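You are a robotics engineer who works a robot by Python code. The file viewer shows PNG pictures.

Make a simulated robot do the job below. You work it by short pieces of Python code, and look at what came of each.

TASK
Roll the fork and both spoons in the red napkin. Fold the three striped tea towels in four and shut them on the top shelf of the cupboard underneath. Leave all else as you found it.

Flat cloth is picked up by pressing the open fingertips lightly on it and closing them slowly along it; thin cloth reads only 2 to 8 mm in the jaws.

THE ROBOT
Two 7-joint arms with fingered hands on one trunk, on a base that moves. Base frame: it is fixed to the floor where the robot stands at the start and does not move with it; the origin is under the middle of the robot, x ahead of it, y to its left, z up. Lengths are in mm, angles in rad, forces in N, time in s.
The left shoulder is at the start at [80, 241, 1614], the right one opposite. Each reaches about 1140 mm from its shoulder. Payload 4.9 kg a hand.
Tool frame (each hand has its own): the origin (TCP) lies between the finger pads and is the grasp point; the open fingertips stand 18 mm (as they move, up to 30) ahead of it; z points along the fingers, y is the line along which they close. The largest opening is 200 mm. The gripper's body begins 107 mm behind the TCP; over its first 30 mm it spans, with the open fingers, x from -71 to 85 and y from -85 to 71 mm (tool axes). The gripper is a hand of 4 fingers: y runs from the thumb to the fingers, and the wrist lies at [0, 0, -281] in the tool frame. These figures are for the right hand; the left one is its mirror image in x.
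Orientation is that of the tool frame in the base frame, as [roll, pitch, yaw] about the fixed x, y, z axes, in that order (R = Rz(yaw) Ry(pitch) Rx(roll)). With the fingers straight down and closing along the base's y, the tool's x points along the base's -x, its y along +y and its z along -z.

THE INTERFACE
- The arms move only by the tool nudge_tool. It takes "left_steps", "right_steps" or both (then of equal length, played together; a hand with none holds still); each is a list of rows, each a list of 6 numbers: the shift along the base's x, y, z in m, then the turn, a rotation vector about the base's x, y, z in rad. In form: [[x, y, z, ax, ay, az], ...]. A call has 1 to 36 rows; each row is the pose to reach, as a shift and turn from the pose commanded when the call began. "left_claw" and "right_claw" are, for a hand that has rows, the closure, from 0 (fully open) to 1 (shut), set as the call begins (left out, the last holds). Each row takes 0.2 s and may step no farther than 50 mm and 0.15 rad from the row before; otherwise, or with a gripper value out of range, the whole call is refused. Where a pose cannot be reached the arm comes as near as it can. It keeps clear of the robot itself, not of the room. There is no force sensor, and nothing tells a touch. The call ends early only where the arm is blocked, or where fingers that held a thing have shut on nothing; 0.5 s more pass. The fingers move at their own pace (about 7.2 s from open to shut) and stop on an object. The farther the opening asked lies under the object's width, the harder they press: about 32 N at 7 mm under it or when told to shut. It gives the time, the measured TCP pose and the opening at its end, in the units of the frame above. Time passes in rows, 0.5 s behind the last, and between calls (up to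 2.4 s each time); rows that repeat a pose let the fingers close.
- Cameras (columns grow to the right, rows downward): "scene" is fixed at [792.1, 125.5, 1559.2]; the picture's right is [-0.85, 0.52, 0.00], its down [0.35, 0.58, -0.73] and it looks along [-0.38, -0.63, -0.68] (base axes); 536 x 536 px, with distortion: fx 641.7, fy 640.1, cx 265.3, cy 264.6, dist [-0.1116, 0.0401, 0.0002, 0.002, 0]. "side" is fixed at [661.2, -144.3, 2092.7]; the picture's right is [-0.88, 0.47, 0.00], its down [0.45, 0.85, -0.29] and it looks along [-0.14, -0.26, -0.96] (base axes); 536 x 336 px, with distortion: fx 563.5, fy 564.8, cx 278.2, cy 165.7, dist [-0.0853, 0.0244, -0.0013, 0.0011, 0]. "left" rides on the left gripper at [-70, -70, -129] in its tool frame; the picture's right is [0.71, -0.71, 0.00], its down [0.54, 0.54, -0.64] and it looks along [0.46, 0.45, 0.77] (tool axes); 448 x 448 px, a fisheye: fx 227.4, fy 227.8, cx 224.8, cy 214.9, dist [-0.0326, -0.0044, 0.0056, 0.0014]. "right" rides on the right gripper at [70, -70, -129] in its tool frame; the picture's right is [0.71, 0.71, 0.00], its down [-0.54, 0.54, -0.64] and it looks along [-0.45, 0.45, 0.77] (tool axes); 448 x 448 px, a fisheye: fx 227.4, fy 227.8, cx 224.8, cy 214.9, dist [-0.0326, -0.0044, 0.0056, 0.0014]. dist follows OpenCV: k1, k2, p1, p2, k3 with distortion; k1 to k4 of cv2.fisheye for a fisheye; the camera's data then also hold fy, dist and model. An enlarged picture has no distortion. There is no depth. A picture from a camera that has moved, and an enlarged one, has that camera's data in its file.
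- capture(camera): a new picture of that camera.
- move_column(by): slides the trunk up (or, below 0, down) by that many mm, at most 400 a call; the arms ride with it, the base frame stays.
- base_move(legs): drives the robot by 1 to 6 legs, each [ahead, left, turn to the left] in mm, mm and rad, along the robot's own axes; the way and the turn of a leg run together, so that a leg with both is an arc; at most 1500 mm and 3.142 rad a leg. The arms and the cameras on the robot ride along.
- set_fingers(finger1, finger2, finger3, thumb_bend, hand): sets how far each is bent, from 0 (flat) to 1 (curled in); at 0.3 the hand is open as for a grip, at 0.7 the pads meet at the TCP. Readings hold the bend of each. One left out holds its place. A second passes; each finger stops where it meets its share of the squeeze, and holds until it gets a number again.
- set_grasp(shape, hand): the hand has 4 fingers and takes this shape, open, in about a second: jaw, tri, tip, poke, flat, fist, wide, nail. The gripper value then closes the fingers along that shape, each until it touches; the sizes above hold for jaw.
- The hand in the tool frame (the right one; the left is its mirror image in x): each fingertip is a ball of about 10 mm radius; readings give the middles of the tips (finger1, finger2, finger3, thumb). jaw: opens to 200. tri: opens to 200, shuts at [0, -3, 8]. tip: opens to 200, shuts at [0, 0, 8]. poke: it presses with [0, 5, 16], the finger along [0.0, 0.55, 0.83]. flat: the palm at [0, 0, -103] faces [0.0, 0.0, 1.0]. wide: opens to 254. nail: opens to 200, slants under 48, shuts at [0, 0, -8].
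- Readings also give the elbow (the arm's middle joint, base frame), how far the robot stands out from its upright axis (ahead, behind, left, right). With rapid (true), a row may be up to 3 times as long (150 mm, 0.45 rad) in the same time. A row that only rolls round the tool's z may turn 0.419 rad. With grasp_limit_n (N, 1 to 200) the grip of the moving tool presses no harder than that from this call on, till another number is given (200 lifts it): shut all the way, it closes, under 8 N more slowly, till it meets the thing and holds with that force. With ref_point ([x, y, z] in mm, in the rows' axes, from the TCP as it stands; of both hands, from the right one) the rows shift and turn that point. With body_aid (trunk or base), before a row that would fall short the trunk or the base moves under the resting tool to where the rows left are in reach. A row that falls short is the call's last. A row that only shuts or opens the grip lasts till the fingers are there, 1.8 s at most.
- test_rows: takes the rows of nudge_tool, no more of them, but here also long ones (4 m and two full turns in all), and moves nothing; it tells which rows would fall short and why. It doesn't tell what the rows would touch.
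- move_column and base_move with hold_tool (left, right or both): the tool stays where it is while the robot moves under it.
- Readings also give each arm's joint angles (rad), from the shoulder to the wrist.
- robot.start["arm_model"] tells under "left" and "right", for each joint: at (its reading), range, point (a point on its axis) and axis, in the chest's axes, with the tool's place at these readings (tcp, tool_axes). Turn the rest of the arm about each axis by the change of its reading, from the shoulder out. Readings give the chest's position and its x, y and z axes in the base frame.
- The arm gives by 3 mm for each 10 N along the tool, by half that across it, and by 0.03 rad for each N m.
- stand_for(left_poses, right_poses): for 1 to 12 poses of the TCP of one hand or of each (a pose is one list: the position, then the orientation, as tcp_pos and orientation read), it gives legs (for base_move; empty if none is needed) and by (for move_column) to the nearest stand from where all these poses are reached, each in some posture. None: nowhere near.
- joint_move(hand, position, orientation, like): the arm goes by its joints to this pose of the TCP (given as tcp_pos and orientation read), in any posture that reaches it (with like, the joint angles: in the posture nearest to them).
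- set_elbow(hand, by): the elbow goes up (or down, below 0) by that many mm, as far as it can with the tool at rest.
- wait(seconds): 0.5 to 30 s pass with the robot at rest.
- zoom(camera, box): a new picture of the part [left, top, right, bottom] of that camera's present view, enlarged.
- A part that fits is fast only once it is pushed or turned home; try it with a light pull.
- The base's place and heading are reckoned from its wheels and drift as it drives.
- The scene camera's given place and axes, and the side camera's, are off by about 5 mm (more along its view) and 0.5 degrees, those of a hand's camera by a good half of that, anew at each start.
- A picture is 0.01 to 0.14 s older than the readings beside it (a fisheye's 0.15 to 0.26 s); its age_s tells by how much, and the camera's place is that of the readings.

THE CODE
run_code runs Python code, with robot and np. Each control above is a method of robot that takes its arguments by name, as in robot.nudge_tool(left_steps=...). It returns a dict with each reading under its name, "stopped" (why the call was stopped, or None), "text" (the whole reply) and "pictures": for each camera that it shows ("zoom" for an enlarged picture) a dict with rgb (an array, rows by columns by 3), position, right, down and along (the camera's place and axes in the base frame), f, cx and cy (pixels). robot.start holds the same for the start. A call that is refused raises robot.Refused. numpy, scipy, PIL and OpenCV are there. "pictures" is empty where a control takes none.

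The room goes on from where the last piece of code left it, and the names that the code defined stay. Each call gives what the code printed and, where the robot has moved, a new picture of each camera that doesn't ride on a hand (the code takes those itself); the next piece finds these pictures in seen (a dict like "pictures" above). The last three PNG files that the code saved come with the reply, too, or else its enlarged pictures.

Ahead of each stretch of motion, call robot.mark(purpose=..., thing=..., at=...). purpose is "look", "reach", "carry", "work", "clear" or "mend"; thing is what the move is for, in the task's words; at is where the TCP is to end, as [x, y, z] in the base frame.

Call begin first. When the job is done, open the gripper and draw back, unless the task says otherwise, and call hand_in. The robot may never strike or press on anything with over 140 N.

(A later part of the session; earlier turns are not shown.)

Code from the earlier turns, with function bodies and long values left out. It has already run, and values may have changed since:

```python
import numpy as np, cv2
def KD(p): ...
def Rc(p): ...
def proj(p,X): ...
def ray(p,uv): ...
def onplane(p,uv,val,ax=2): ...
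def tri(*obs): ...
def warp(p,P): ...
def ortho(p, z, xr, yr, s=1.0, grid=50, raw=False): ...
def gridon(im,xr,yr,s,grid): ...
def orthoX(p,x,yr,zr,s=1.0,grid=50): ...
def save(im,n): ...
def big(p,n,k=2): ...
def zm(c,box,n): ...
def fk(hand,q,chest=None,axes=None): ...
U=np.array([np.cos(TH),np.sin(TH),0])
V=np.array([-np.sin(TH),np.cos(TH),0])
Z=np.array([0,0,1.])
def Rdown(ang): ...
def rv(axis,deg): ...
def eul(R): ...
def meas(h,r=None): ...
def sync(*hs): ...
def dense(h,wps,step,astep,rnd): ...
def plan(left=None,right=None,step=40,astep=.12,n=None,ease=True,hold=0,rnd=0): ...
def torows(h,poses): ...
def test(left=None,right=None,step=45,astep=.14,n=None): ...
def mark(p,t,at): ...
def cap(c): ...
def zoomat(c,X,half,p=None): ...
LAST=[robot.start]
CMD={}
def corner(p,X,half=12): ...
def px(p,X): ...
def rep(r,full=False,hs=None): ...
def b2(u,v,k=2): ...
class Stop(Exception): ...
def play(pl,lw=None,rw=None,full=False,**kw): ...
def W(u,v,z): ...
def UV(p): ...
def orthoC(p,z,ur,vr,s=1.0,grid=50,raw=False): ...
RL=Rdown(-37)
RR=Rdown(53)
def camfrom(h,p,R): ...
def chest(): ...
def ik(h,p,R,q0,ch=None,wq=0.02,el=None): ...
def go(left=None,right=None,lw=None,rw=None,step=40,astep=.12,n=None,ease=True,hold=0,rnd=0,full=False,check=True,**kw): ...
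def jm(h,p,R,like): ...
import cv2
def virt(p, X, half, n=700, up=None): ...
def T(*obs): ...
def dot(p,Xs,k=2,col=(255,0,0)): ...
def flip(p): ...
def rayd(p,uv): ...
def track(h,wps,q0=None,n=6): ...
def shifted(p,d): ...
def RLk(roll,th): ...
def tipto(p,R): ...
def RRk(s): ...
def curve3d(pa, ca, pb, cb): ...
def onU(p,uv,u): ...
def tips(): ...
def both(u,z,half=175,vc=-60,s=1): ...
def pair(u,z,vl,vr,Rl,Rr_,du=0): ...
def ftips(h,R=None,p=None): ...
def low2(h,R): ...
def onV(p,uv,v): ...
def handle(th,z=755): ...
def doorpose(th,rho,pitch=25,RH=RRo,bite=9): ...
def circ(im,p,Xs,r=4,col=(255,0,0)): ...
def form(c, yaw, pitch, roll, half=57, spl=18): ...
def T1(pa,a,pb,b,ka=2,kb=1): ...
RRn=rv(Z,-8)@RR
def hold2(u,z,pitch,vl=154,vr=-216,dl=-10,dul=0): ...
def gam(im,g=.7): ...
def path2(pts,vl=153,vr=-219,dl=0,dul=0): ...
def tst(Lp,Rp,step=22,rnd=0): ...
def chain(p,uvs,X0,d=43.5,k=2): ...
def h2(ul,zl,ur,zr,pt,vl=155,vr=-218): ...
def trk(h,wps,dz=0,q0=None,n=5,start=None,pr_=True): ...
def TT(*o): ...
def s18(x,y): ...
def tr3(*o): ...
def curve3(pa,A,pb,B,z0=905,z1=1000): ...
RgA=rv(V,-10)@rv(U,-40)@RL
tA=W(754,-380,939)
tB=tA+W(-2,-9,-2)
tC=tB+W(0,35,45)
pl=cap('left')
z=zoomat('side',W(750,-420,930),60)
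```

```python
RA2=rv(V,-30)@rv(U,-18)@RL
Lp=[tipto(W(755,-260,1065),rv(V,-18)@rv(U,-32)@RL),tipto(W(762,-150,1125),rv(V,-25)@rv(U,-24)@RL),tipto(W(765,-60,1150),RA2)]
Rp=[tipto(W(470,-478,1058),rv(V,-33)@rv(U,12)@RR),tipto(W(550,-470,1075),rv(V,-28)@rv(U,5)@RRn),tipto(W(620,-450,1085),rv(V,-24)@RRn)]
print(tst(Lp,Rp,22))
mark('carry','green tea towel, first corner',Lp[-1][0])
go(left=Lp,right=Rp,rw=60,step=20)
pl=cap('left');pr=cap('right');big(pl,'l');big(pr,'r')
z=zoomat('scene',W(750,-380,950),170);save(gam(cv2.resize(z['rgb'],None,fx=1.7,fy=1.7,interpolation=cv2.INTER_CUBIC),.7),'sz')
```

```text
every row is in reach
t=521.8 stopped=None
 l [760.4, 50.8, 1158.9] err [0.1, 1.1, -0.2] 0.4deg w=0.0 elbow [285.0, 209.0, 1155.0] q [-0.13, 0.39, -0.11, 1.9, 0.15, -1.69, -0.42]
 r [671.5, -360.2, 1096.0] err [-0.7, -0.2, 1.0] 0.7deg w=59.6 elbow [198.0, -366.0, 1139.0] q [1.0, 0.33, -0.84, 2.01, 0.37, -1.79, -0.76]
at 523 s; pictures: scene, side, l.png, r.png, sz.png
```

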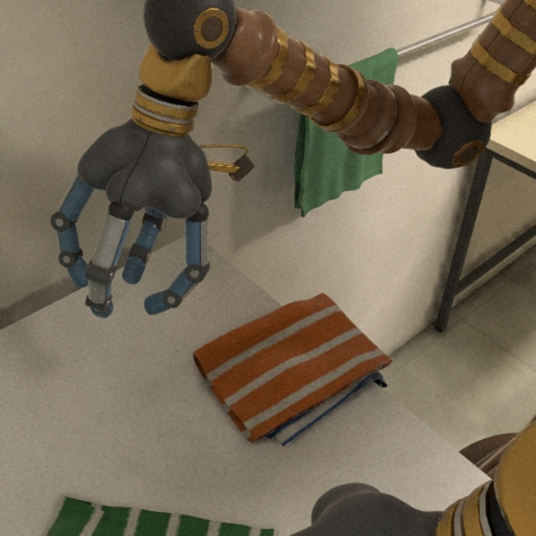

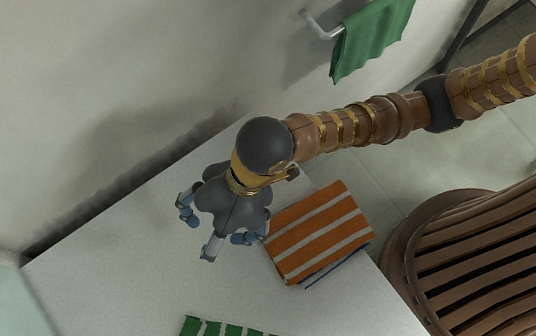

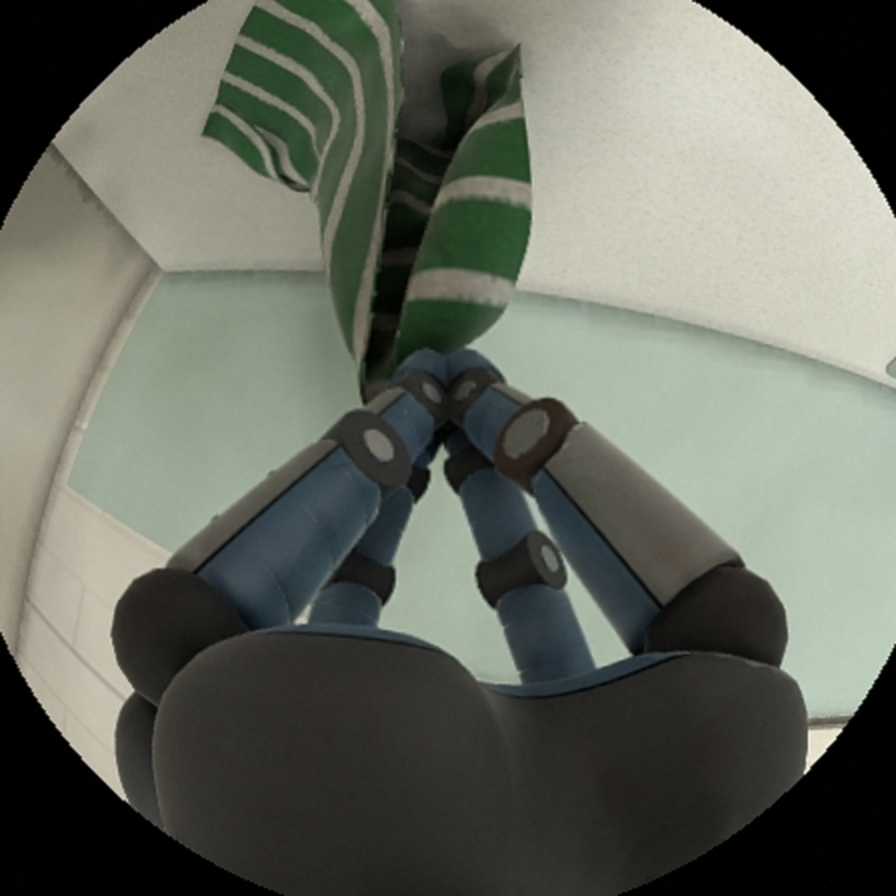

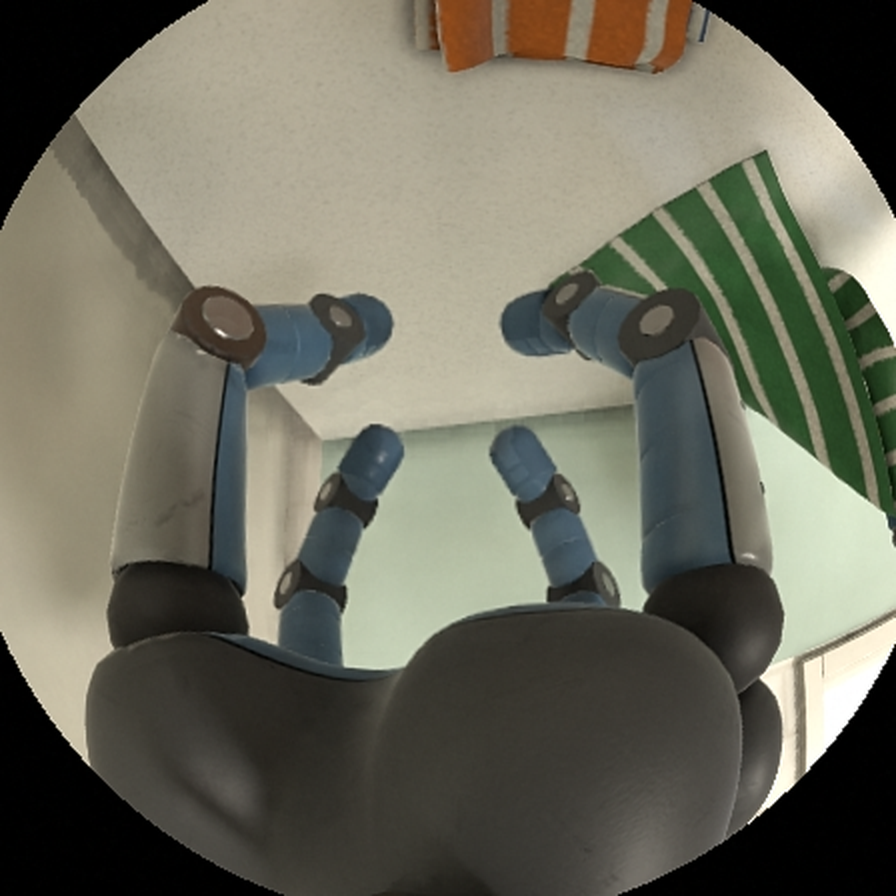

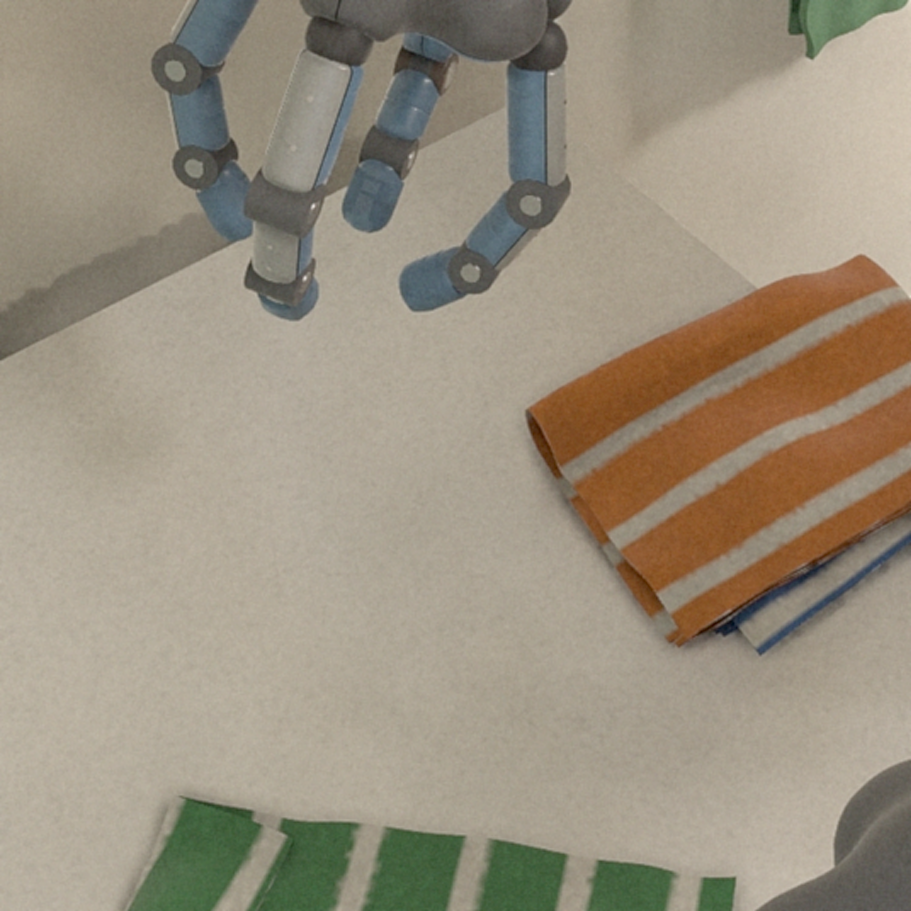

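```python
def s17(x,y): return ((x+.5)/1.7-.5,(y+.5)/1.7-.5)
ZS2=z
print('B',UV(onplane(pr,b2(766,150),912)).round(1),UV(onplane(z,s17(736,878),912)).round(1),tr3((pr,b2(766,150)),(z,s17(736,878))))
zr=zoomat('right',W(620,-190,912),130)
a=np.array(orthoC(pr,912,(540,900),(-400,-40),1.7));b=np.array(orthoC(pl,912,(540,900),(-400,-40),1.7))
save(gam(np.hstack([a,b])),'a')
save(gam(cv2.resize(zr['rgb'],None,fx=2,fy=2,interpolation=cv2.INTER_CUBIC),.7),'b')
```

```text
B [ 607.6 -206.7  912. ] [ 608.9 -206.8  912. ] (array([ 608.3, -206.7,  911.6]), [0.5, 0.5])
at 525 s; pictures: a.png, b.png
```

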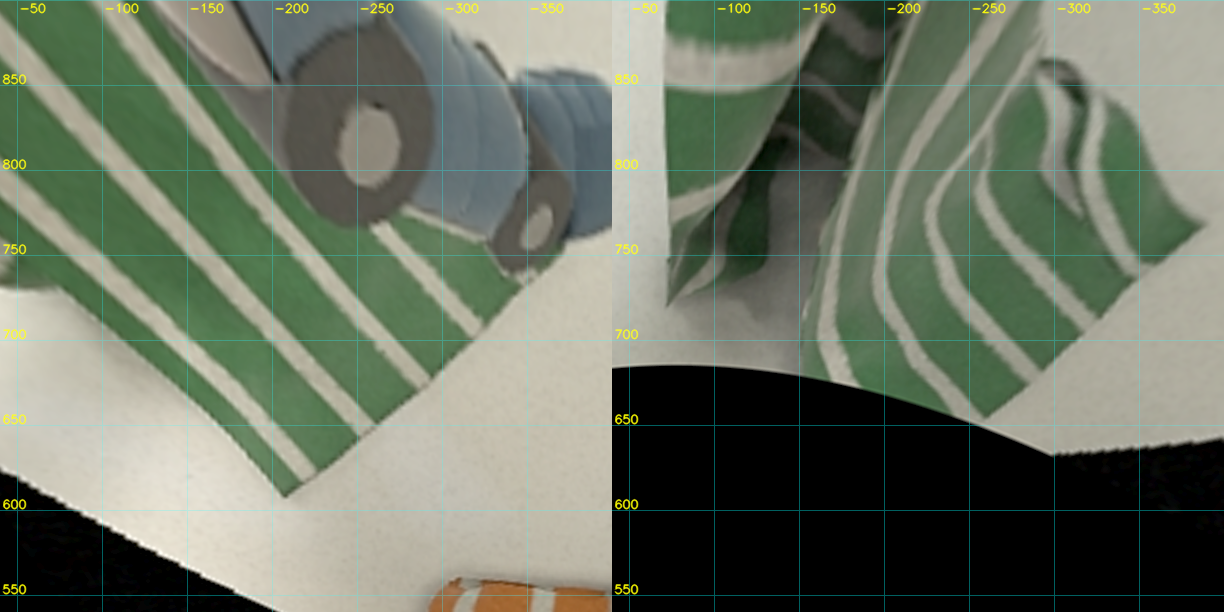

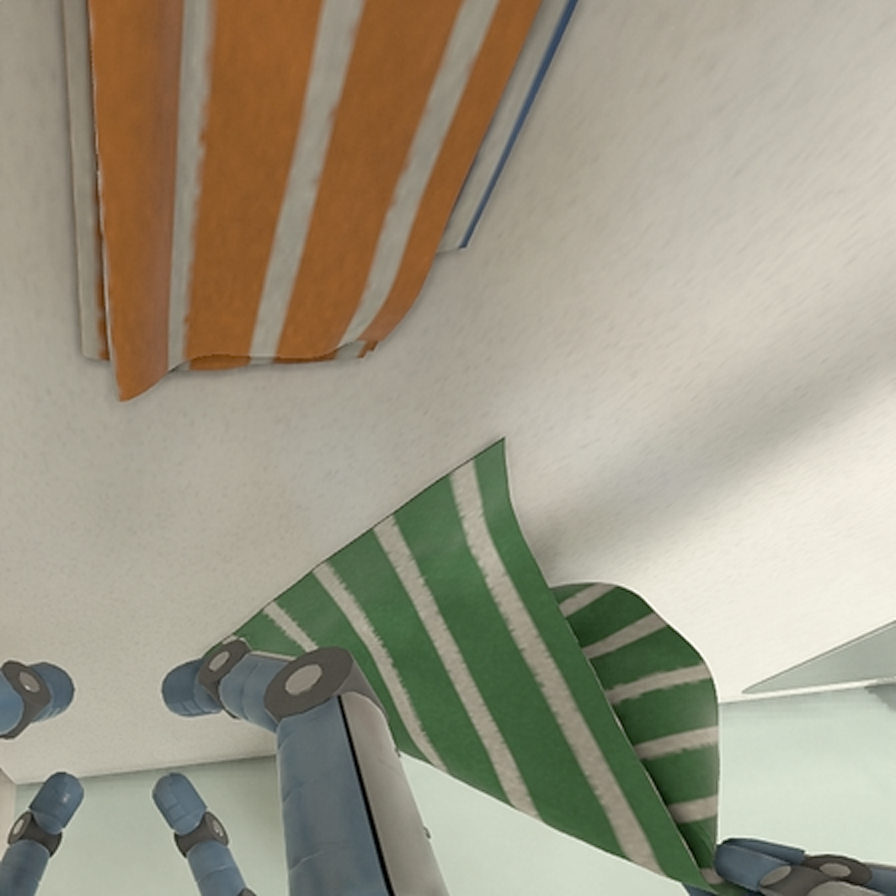

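```python
el=W(np.cos(np.radians(40)),np.sin(np.radians(40)),0);ec=W(np.cos(np.radians(-50)),np.sin(np.radians(-50)),0)
B=W(608.3,-206.7,0);RgB=rv(Z,-50)@RR
cB=B+5*el-16*ec
Rp=[(W(590,-330,1050),rv(V,-10)@rv(Z,-32)@RR),(cB+W(-14,-15,990),RgB),(cB+Z*955,RgB)]
Lp=[tipto(W(770,-52,1140),RA2),tipto(W(774,-46,1130),RA2),tipto(W(775,-45,1125),RA2)]
print(tst(Lp,Rp,25))
print(tst(Lp,Rp+[(cB+Z*927,RgB),(cB+24*(el+ec)+Z*928,RgB)],25))
```

```text
every row is in reach
every row is in reach
at 527 s; pictures: scene, side
```

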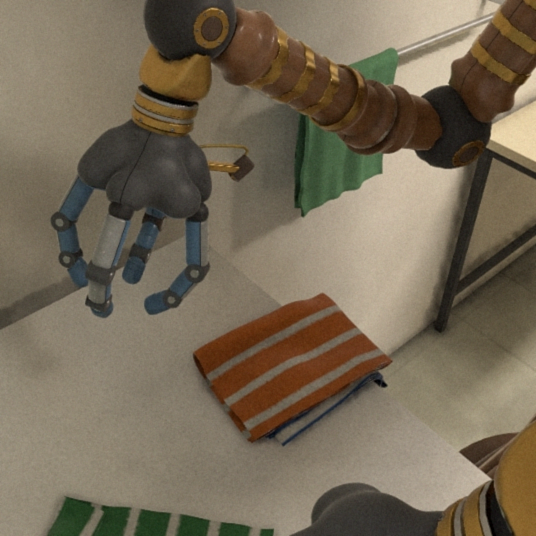

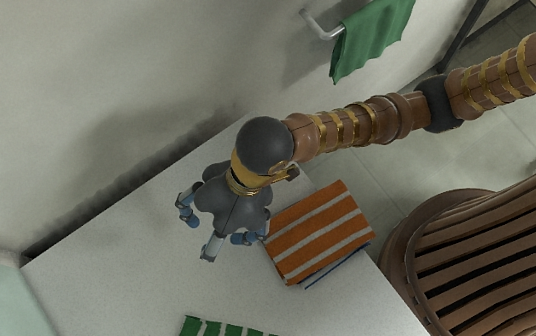

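```python
mark('reach','green tea towel, second corner',cB+Z*928)
go(left=Lp,right=Rp,rw=70,step=28)
pr=cap('right');big(pr,'r')
a=np.array(orthoC(pr,912,(520,740),(-320,-100),3));save(gam(a),'a')
```

```text
t=530.8 stopped=None
 l [768.5, 66.8, 1133.7] err [0.4, 0.9, -0.4] 0.4deg w=0.0 elbow [276.0, 215.0, 1150.0] q [-0.11, 0.36, -0.1, 1.86, 0.16, -1.63, -0.45]
 r [621.7, -105.8, 956.1] err [-0.9, -0.2, 1.1] 0.4deg w=69.3 elbow [254.0, -285.0, 1141.0] q [0.42, 0.34, -0.85, 1.68, 0.27, -1.9, 0.43]
at 531 s; pictures: scene, side, r.png, a.png
```

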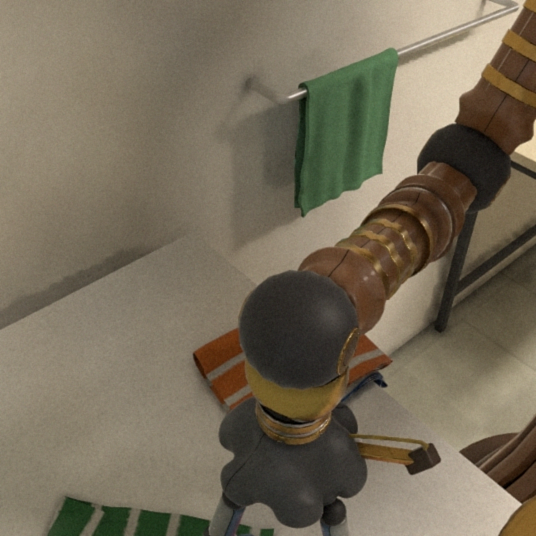

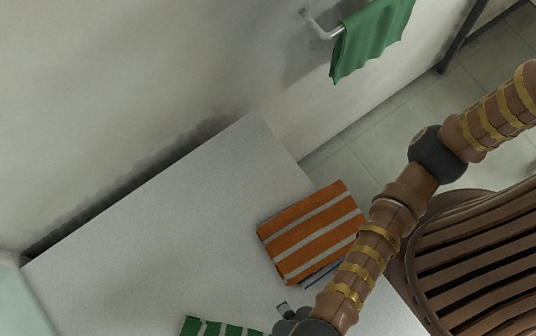

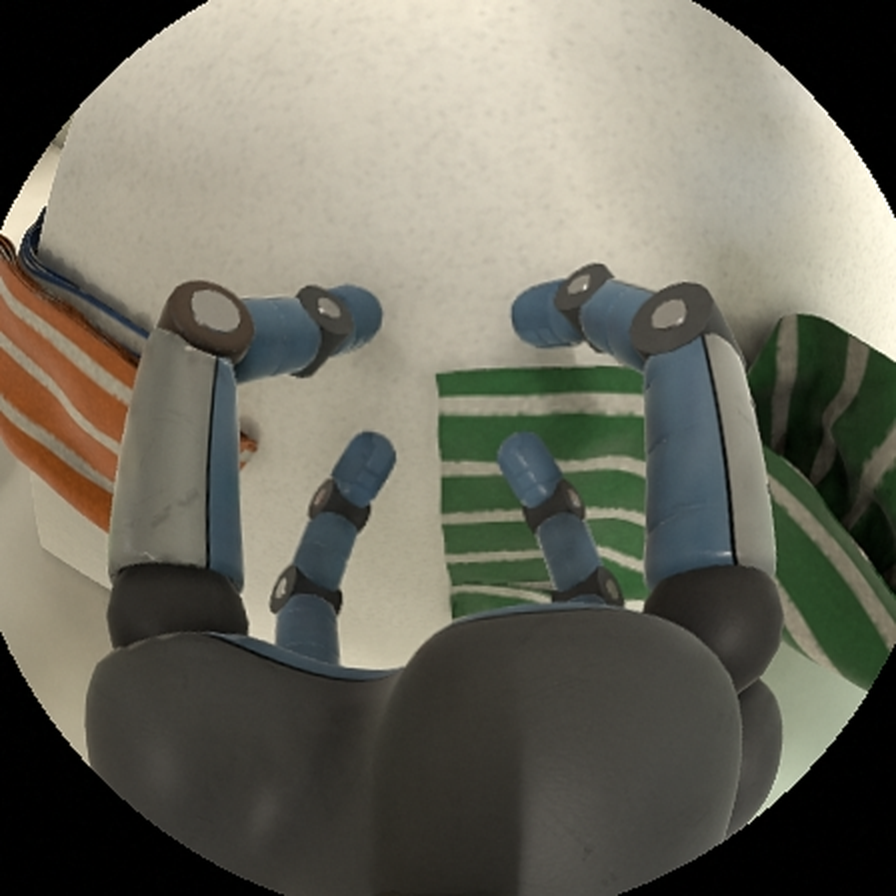

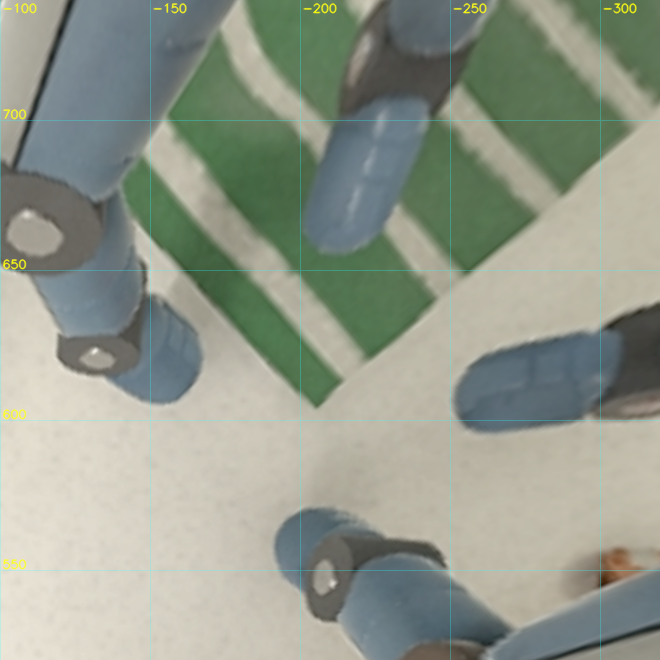

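```python
cB2=cB-2*ec
go(right=[(cB2+Z*926.7,RgB)],step=10,hold=1,full=True)
e=meas('right',LAST[0])[0][2]-926.7;print('press',e)
go(right=[(cB2+24*(el+ec)+Z*928.2,RgB)],rw=0,n=13,ease=False,hold=3,grasp_limit_n=4,full=True)
pr=cap('right');big(pr,'r')
z=zoomat('right',CMD['right'][0]-Z*8,55);save(gam(cv2.resize(z['rgb'],None,fx=1.6,fy=1.6,interpolation=cv2.INTER_CUBIC),.6),'lz')
```

```text
t=534.2 stopped=None
 r [620.3, -105.1, 928.8] err [-0.8, -0.8, 2.1] 0.5deg w=69.5 elbow [245.0, -281.0, 1138.0] q [0.42, 0.32, -0.85, 1.64, 0.25, -1.84, 0.42]
    tips [[45.1, 0.2, 8.7], [-0.1, 43.7, 8.6], [-44.3, -0.3, 8.3], [0.7, -44.2, 8.0]] bend [0.56, 0.56, 0.56, 0.56]
press 2.099999999999909
t=537.8 stopped=None
 r [653.9, -103.3, 933.0] err [-1.1, -0.8, 4.8] 0.4deg w=0.0 elbow [282.0, -288.0, 1156.0] q [0.38, 0.42, -0.84, 1.54, 0.31, -1.8, 0.44]
    tips [[9.5, 0.6, 12.8], [-0.1, 10.0, 11.0], [-10.3, 0.4, 13.0], [-0.3, -10.2, 12.9]] bend [0.66, 0.68, 0.66, 0.7]
at 538 s; pictures: scene, side, r.png, lz.png
```

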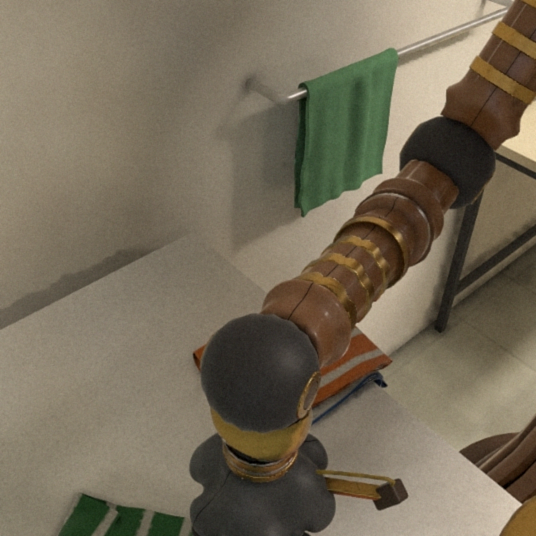

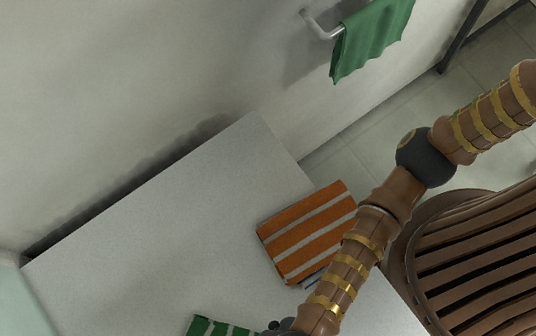

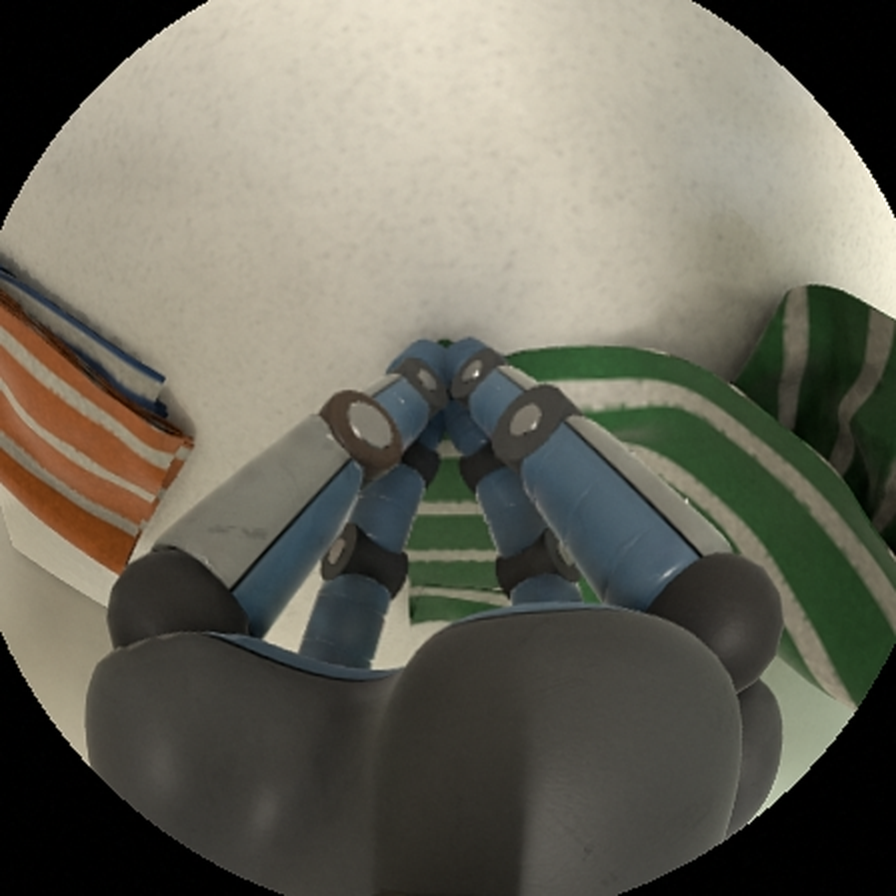

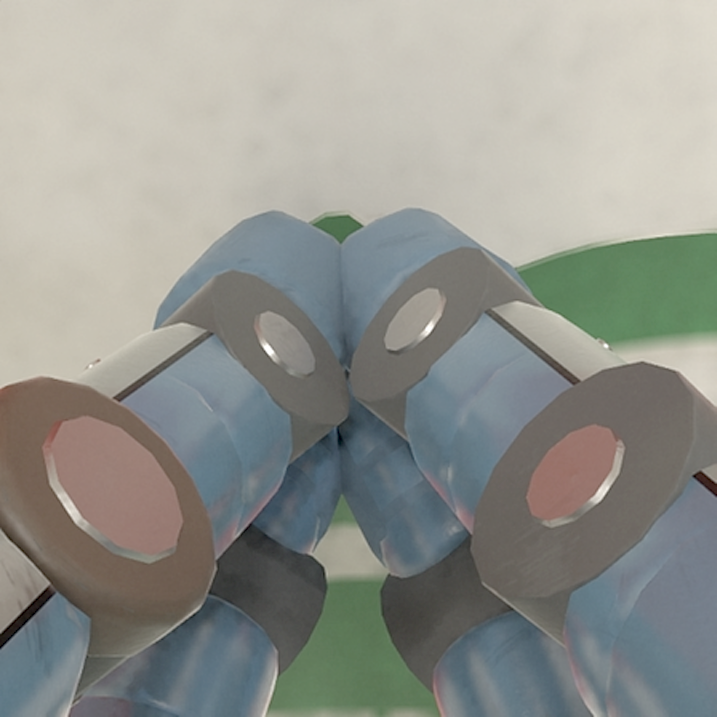

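```python
p0=CMD['right'][0].copy()
mark('carry','green tea towel, second corner',p0+W(0,-8,45))
go(right=[(p0+Z*10,RgB),(p0+W(0,-8,45),RgB)],rw=0,n=7,grasp_limit_n=15,full=True)
pr=cap('right');big(pr,'r')
z=zoomat('right',CMD['right'][0]-Z*15,80);save(gam(cv2.resize(z['rgb'],None,fx=1.6,fy=1.6,interpolation=cv2.INTER_CUBIC),.6),'lz')
z=zoomat('scene',W(660,-240,930),70);save(gam(cv2.resize(z['rgb'],None,fx=1.4,fy=1.4,interpolation=cv2.INTER_CUBIC),.7),'sz')
```

```text
t=540.3 stopped=None
 r [655.5, -110.9, 974.2] err [-0.6, -0.5, 1.0] 0.4deg w=0.0 elbow [289.0, -293.0, 1160.0] q [0.39, 0.43, -0.82, 1.62, 0.33, -1.9, 0.44]
    tips [[12.7, 0.4, 11.4], [0.6, 11.2, 9.4], [-11.8, 1.3, 10.7], [0.1, -9.8, 9.4]] bend [0.68, 0.69, 0.68, 0.7]
at 541 s; pictures: scene, side, r.png, lz.png, sz.png
```

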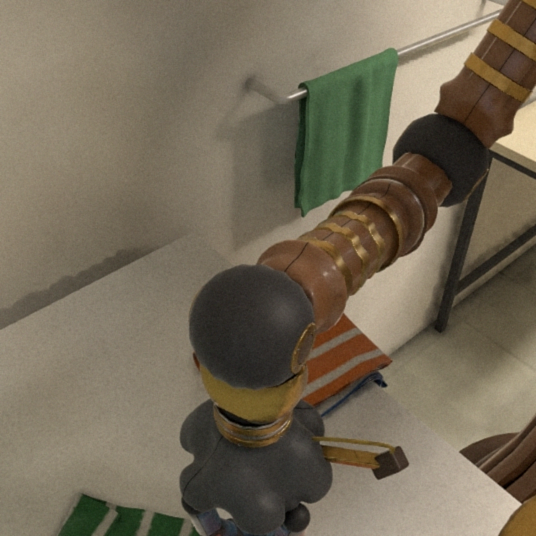

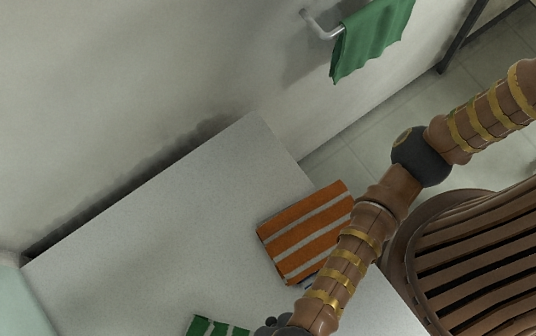

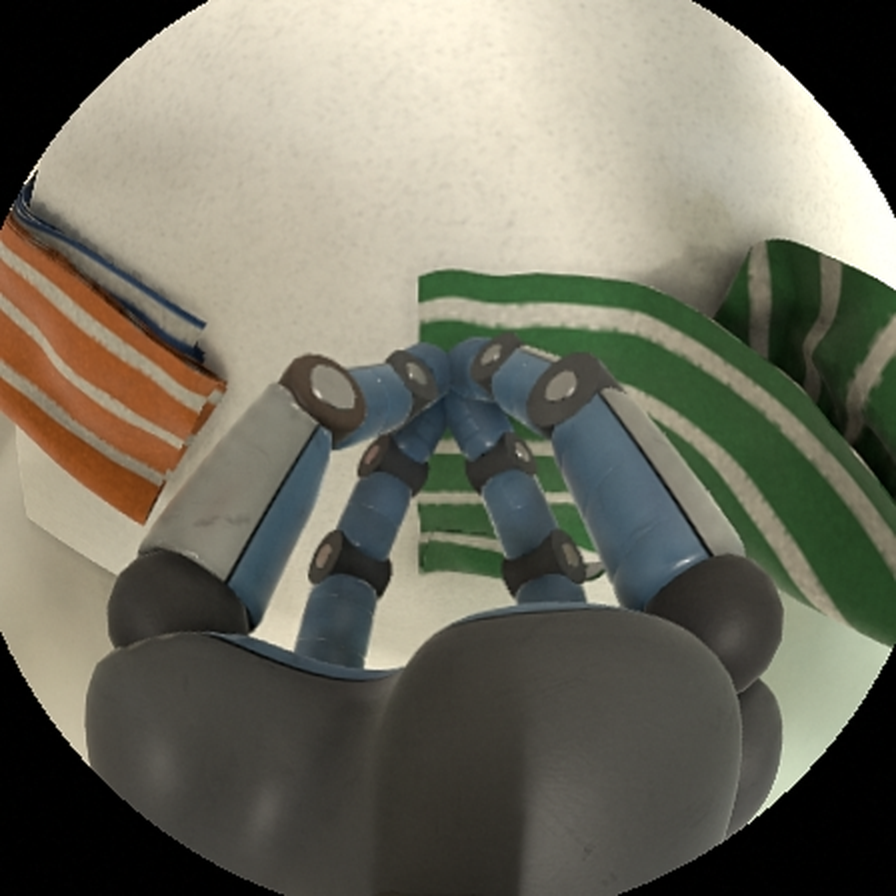

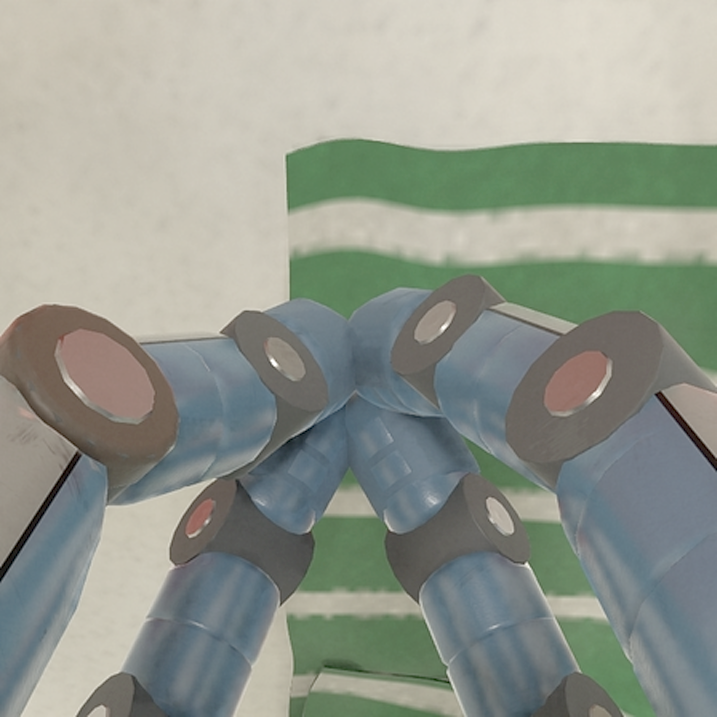

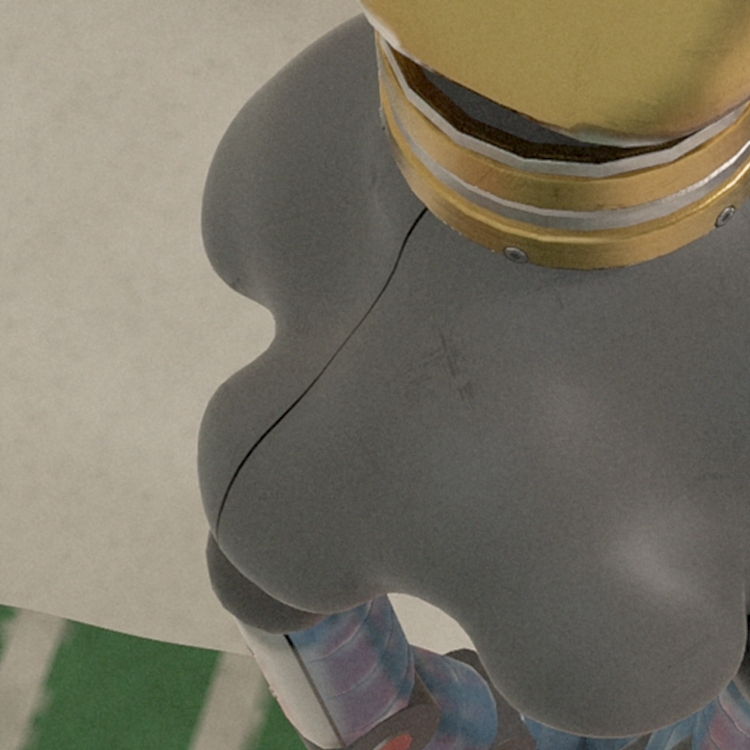

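```python
Bn=onplane(z_:=pr,b2(419,276),912);P2=onplane(pr,b2(590,277),912);P3=onplane(pr,b2(420,500),912)
print(UV(Bn).round(1),UV(P2).round(1),UV(P3).round(1))
for P in (P2,P3):
    d=UV(P)-UV(Bn);print(np.degrees(np.arctan2(d[1],d[0])).round(1),np.hypot(*d[:2]).round())
a=np.array(orthoC(pr,912,(540,760),(-320,-100),3));save(gam(a),'a')
print(UV(np.array(pr['position'])).round())
```

```text
[ 605.5 -188.9  912. ] [ 663.3 -137.7  912. ] [ 695.9 -304.7  912. ]
41.5 77.0
-52.0 147.0
[ 569. -125. 1102.]
at 541 s; pictures: a.png
```

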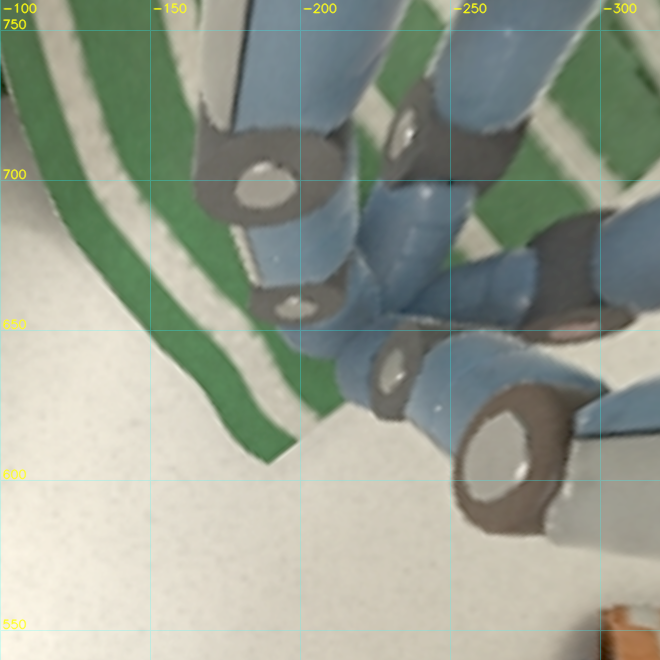

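```python
B=W(607,-191,0)
cB3=B+39*el-7*ec
mark('mend','green tea towel, second corner',cB3+Z*928)
go(right=[(cB3+Z*945,RgB)],rw=56,n=9,ease=False)
go(right=[(cB3+Z*927.0,RgB)],step=8,hold=1,full=True)
pr=cap('right');big(pr,'r')
```

```text
t=543.6 stopped=None
 r [647.4, -71.7, 945.6] err [-1.2, -0.7, 0.6] 0.2deg w=57.1 elbow [287.0, -277.0, 1157.0] q [0.32, 0.42, -0.83, 1.56, 0.31, -1.83, 0.5]
t=544.8 stopped=None
 r [647.6, -72.0, 928.7] err [-1.0, -1.0, 1.7] 0.4deg w=57.1 elbow [284.0, -275.0, 1156.0] q [0.31, 0.41, -0.83, 1.53, 0.3, -1.8, 0.49]
    tips [[38.9, 0.2, 8.2], [-0.5, 38.0, 8.8], [-36.7, -0.1, 7.1], [0.0, -37.7, 8.1]] bend [0.59, 0.59, 0.59, 0.58]
at 545 s; pictures: scene, side, r.png
```

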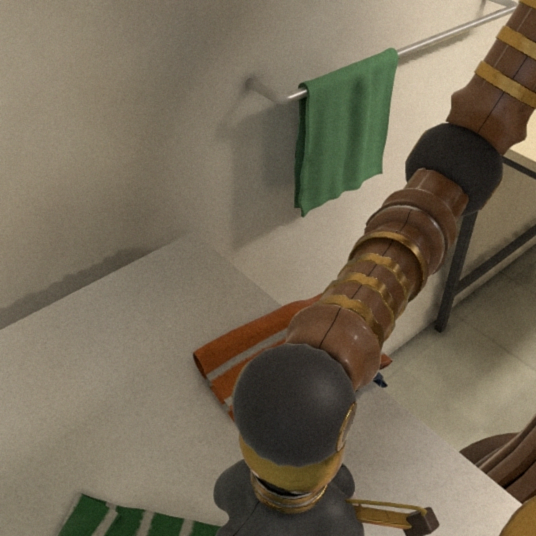

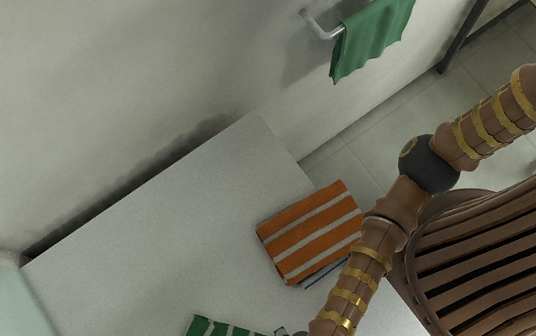

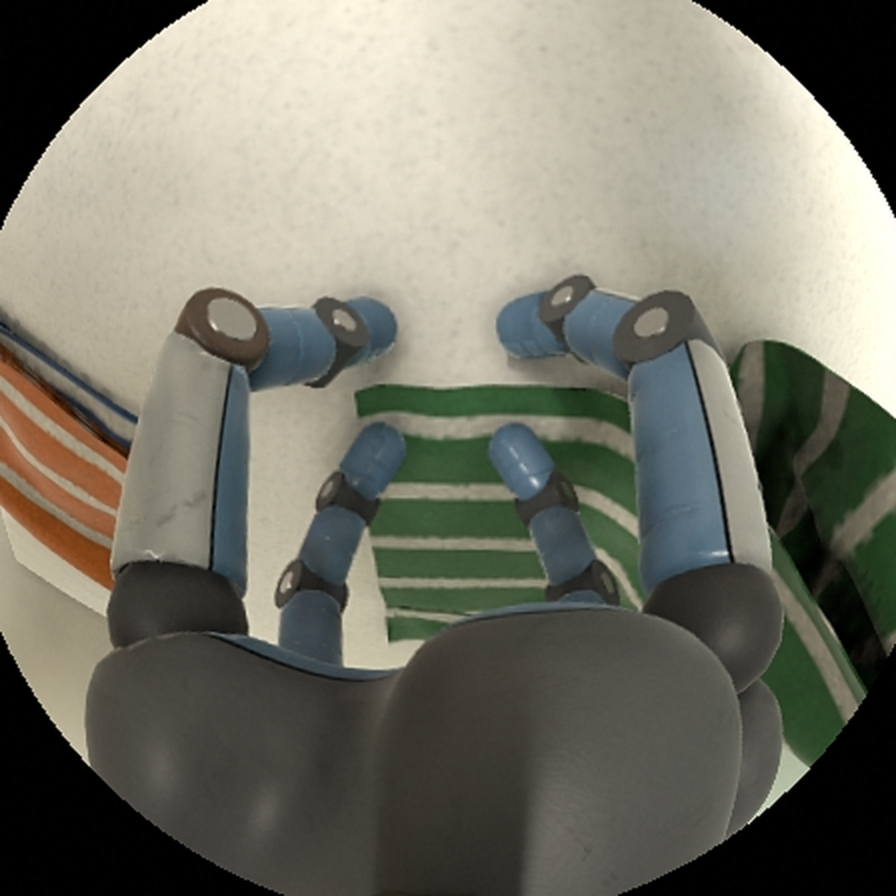

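```python
go(right=[(cB3+9*ec+Z*928.0,RgB)],rw=0,n=11,ease=False,hold=3,grasp_limit_n=4,full=True)
pr=cap('right');big(pr,'r')
z=zoomat('right',CMD['right'][0]-Z*8,55);save(gam(cv2.resize(z['rgb'],None,fx=1.6,fy=1.6,interpolation=cv2.INTER_CUBIC),.6),'lz')
```

```text
t=552.2 stopped=None
 r [653.6, -76.5, 931.4] err [-1.7, 0.5, 3.4] 0.4deg w=0.0 elbow [289.0, -277.0, 1158.0] q [0.31, 0.42, -0.82, 1.52, 0.31, -1.79, 0.48]
    tips [[14.2, -2.0, 11.1], [0.1, 13.0, 10.9], [-13.4, -1.8, 10.2], [-0.2, -13.2, 10.0]] bend [0.67, 0.67, 0.68, 0.7]
at 553 s; pictures: scene, side, r.png, lz.png
```

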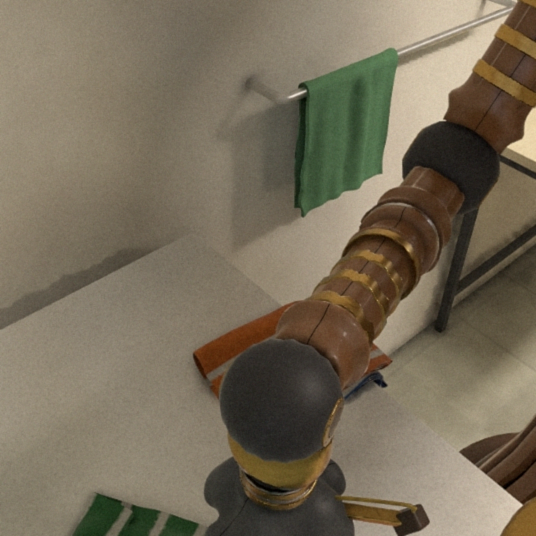

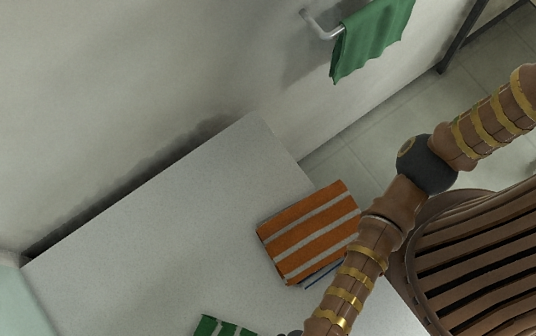

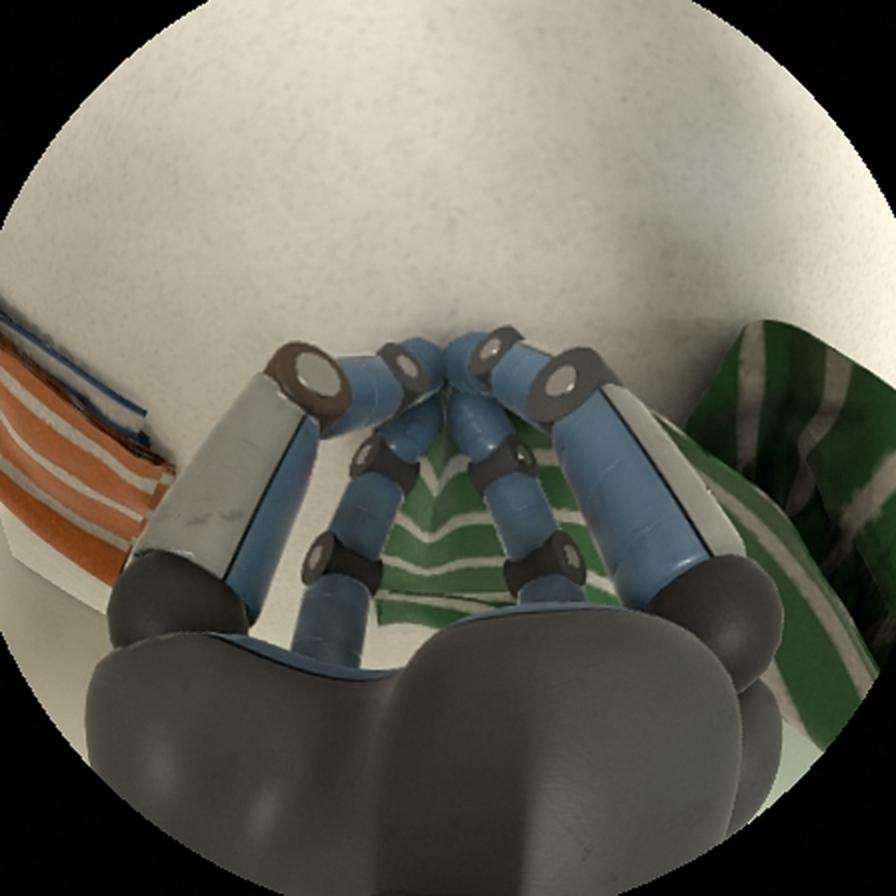

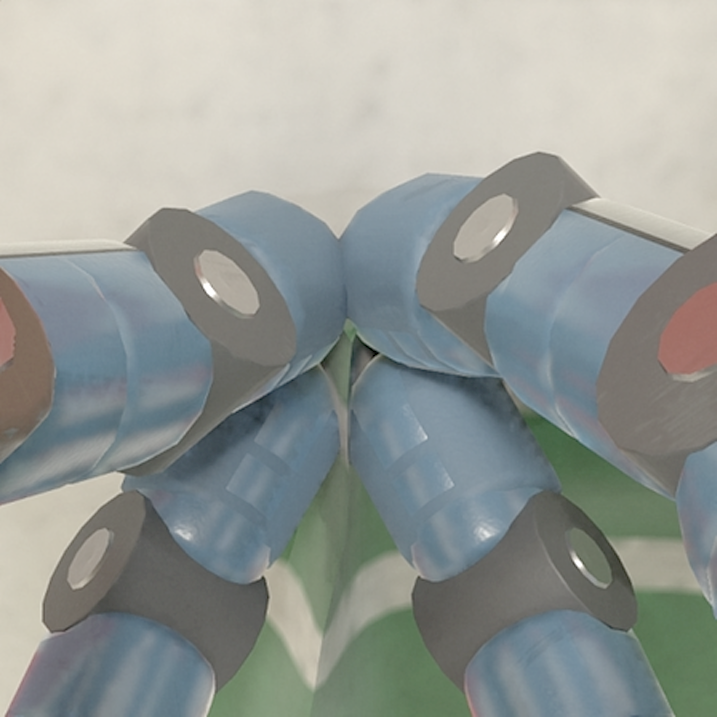

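```python
p0=CMD['right'][0].copy()
mark('carry','green tea towel, second corner',p0+W(10,-12,55))
go(right=[(p0+Z*2,RgB),(p0+Z*12,RgB),(p0+W(10,-12,55),rv(V,-6)@RgB)],rw=0,n=8,grasp_limit_n=15,full=True)
pr=cap('right');big(pr,'r')
z=zoomat('right',CMD['right'][0]-Z*15,80);save(gam(cv2.resize(z['rgb'],None,fx=1.6,fy=1.6,interpolation=cv2.INTER_CUBIC),.6),'lz')
```

```text
t=554.7 stopped=None
 r [666.2, -88.4, 983.8] err [-0.6, -0.9, 0.8] 0.4deg w=0.0 elbow [281.0, -287.0, 1155.0] q [0.38, 0.41, -0.84, 1.67, 0.28, -1.83, 0.48]
    tips [[11.2, 2.0, 9.7], [2.3, 13.2, 10.0], [-12.5, -2.2, 8.0], [-0.2, -9.2, 6.9]] bend [0.68, 0.68, 0.68, 0.7]
at 555 s; pictures: scene, side, r.png, lz.png
```

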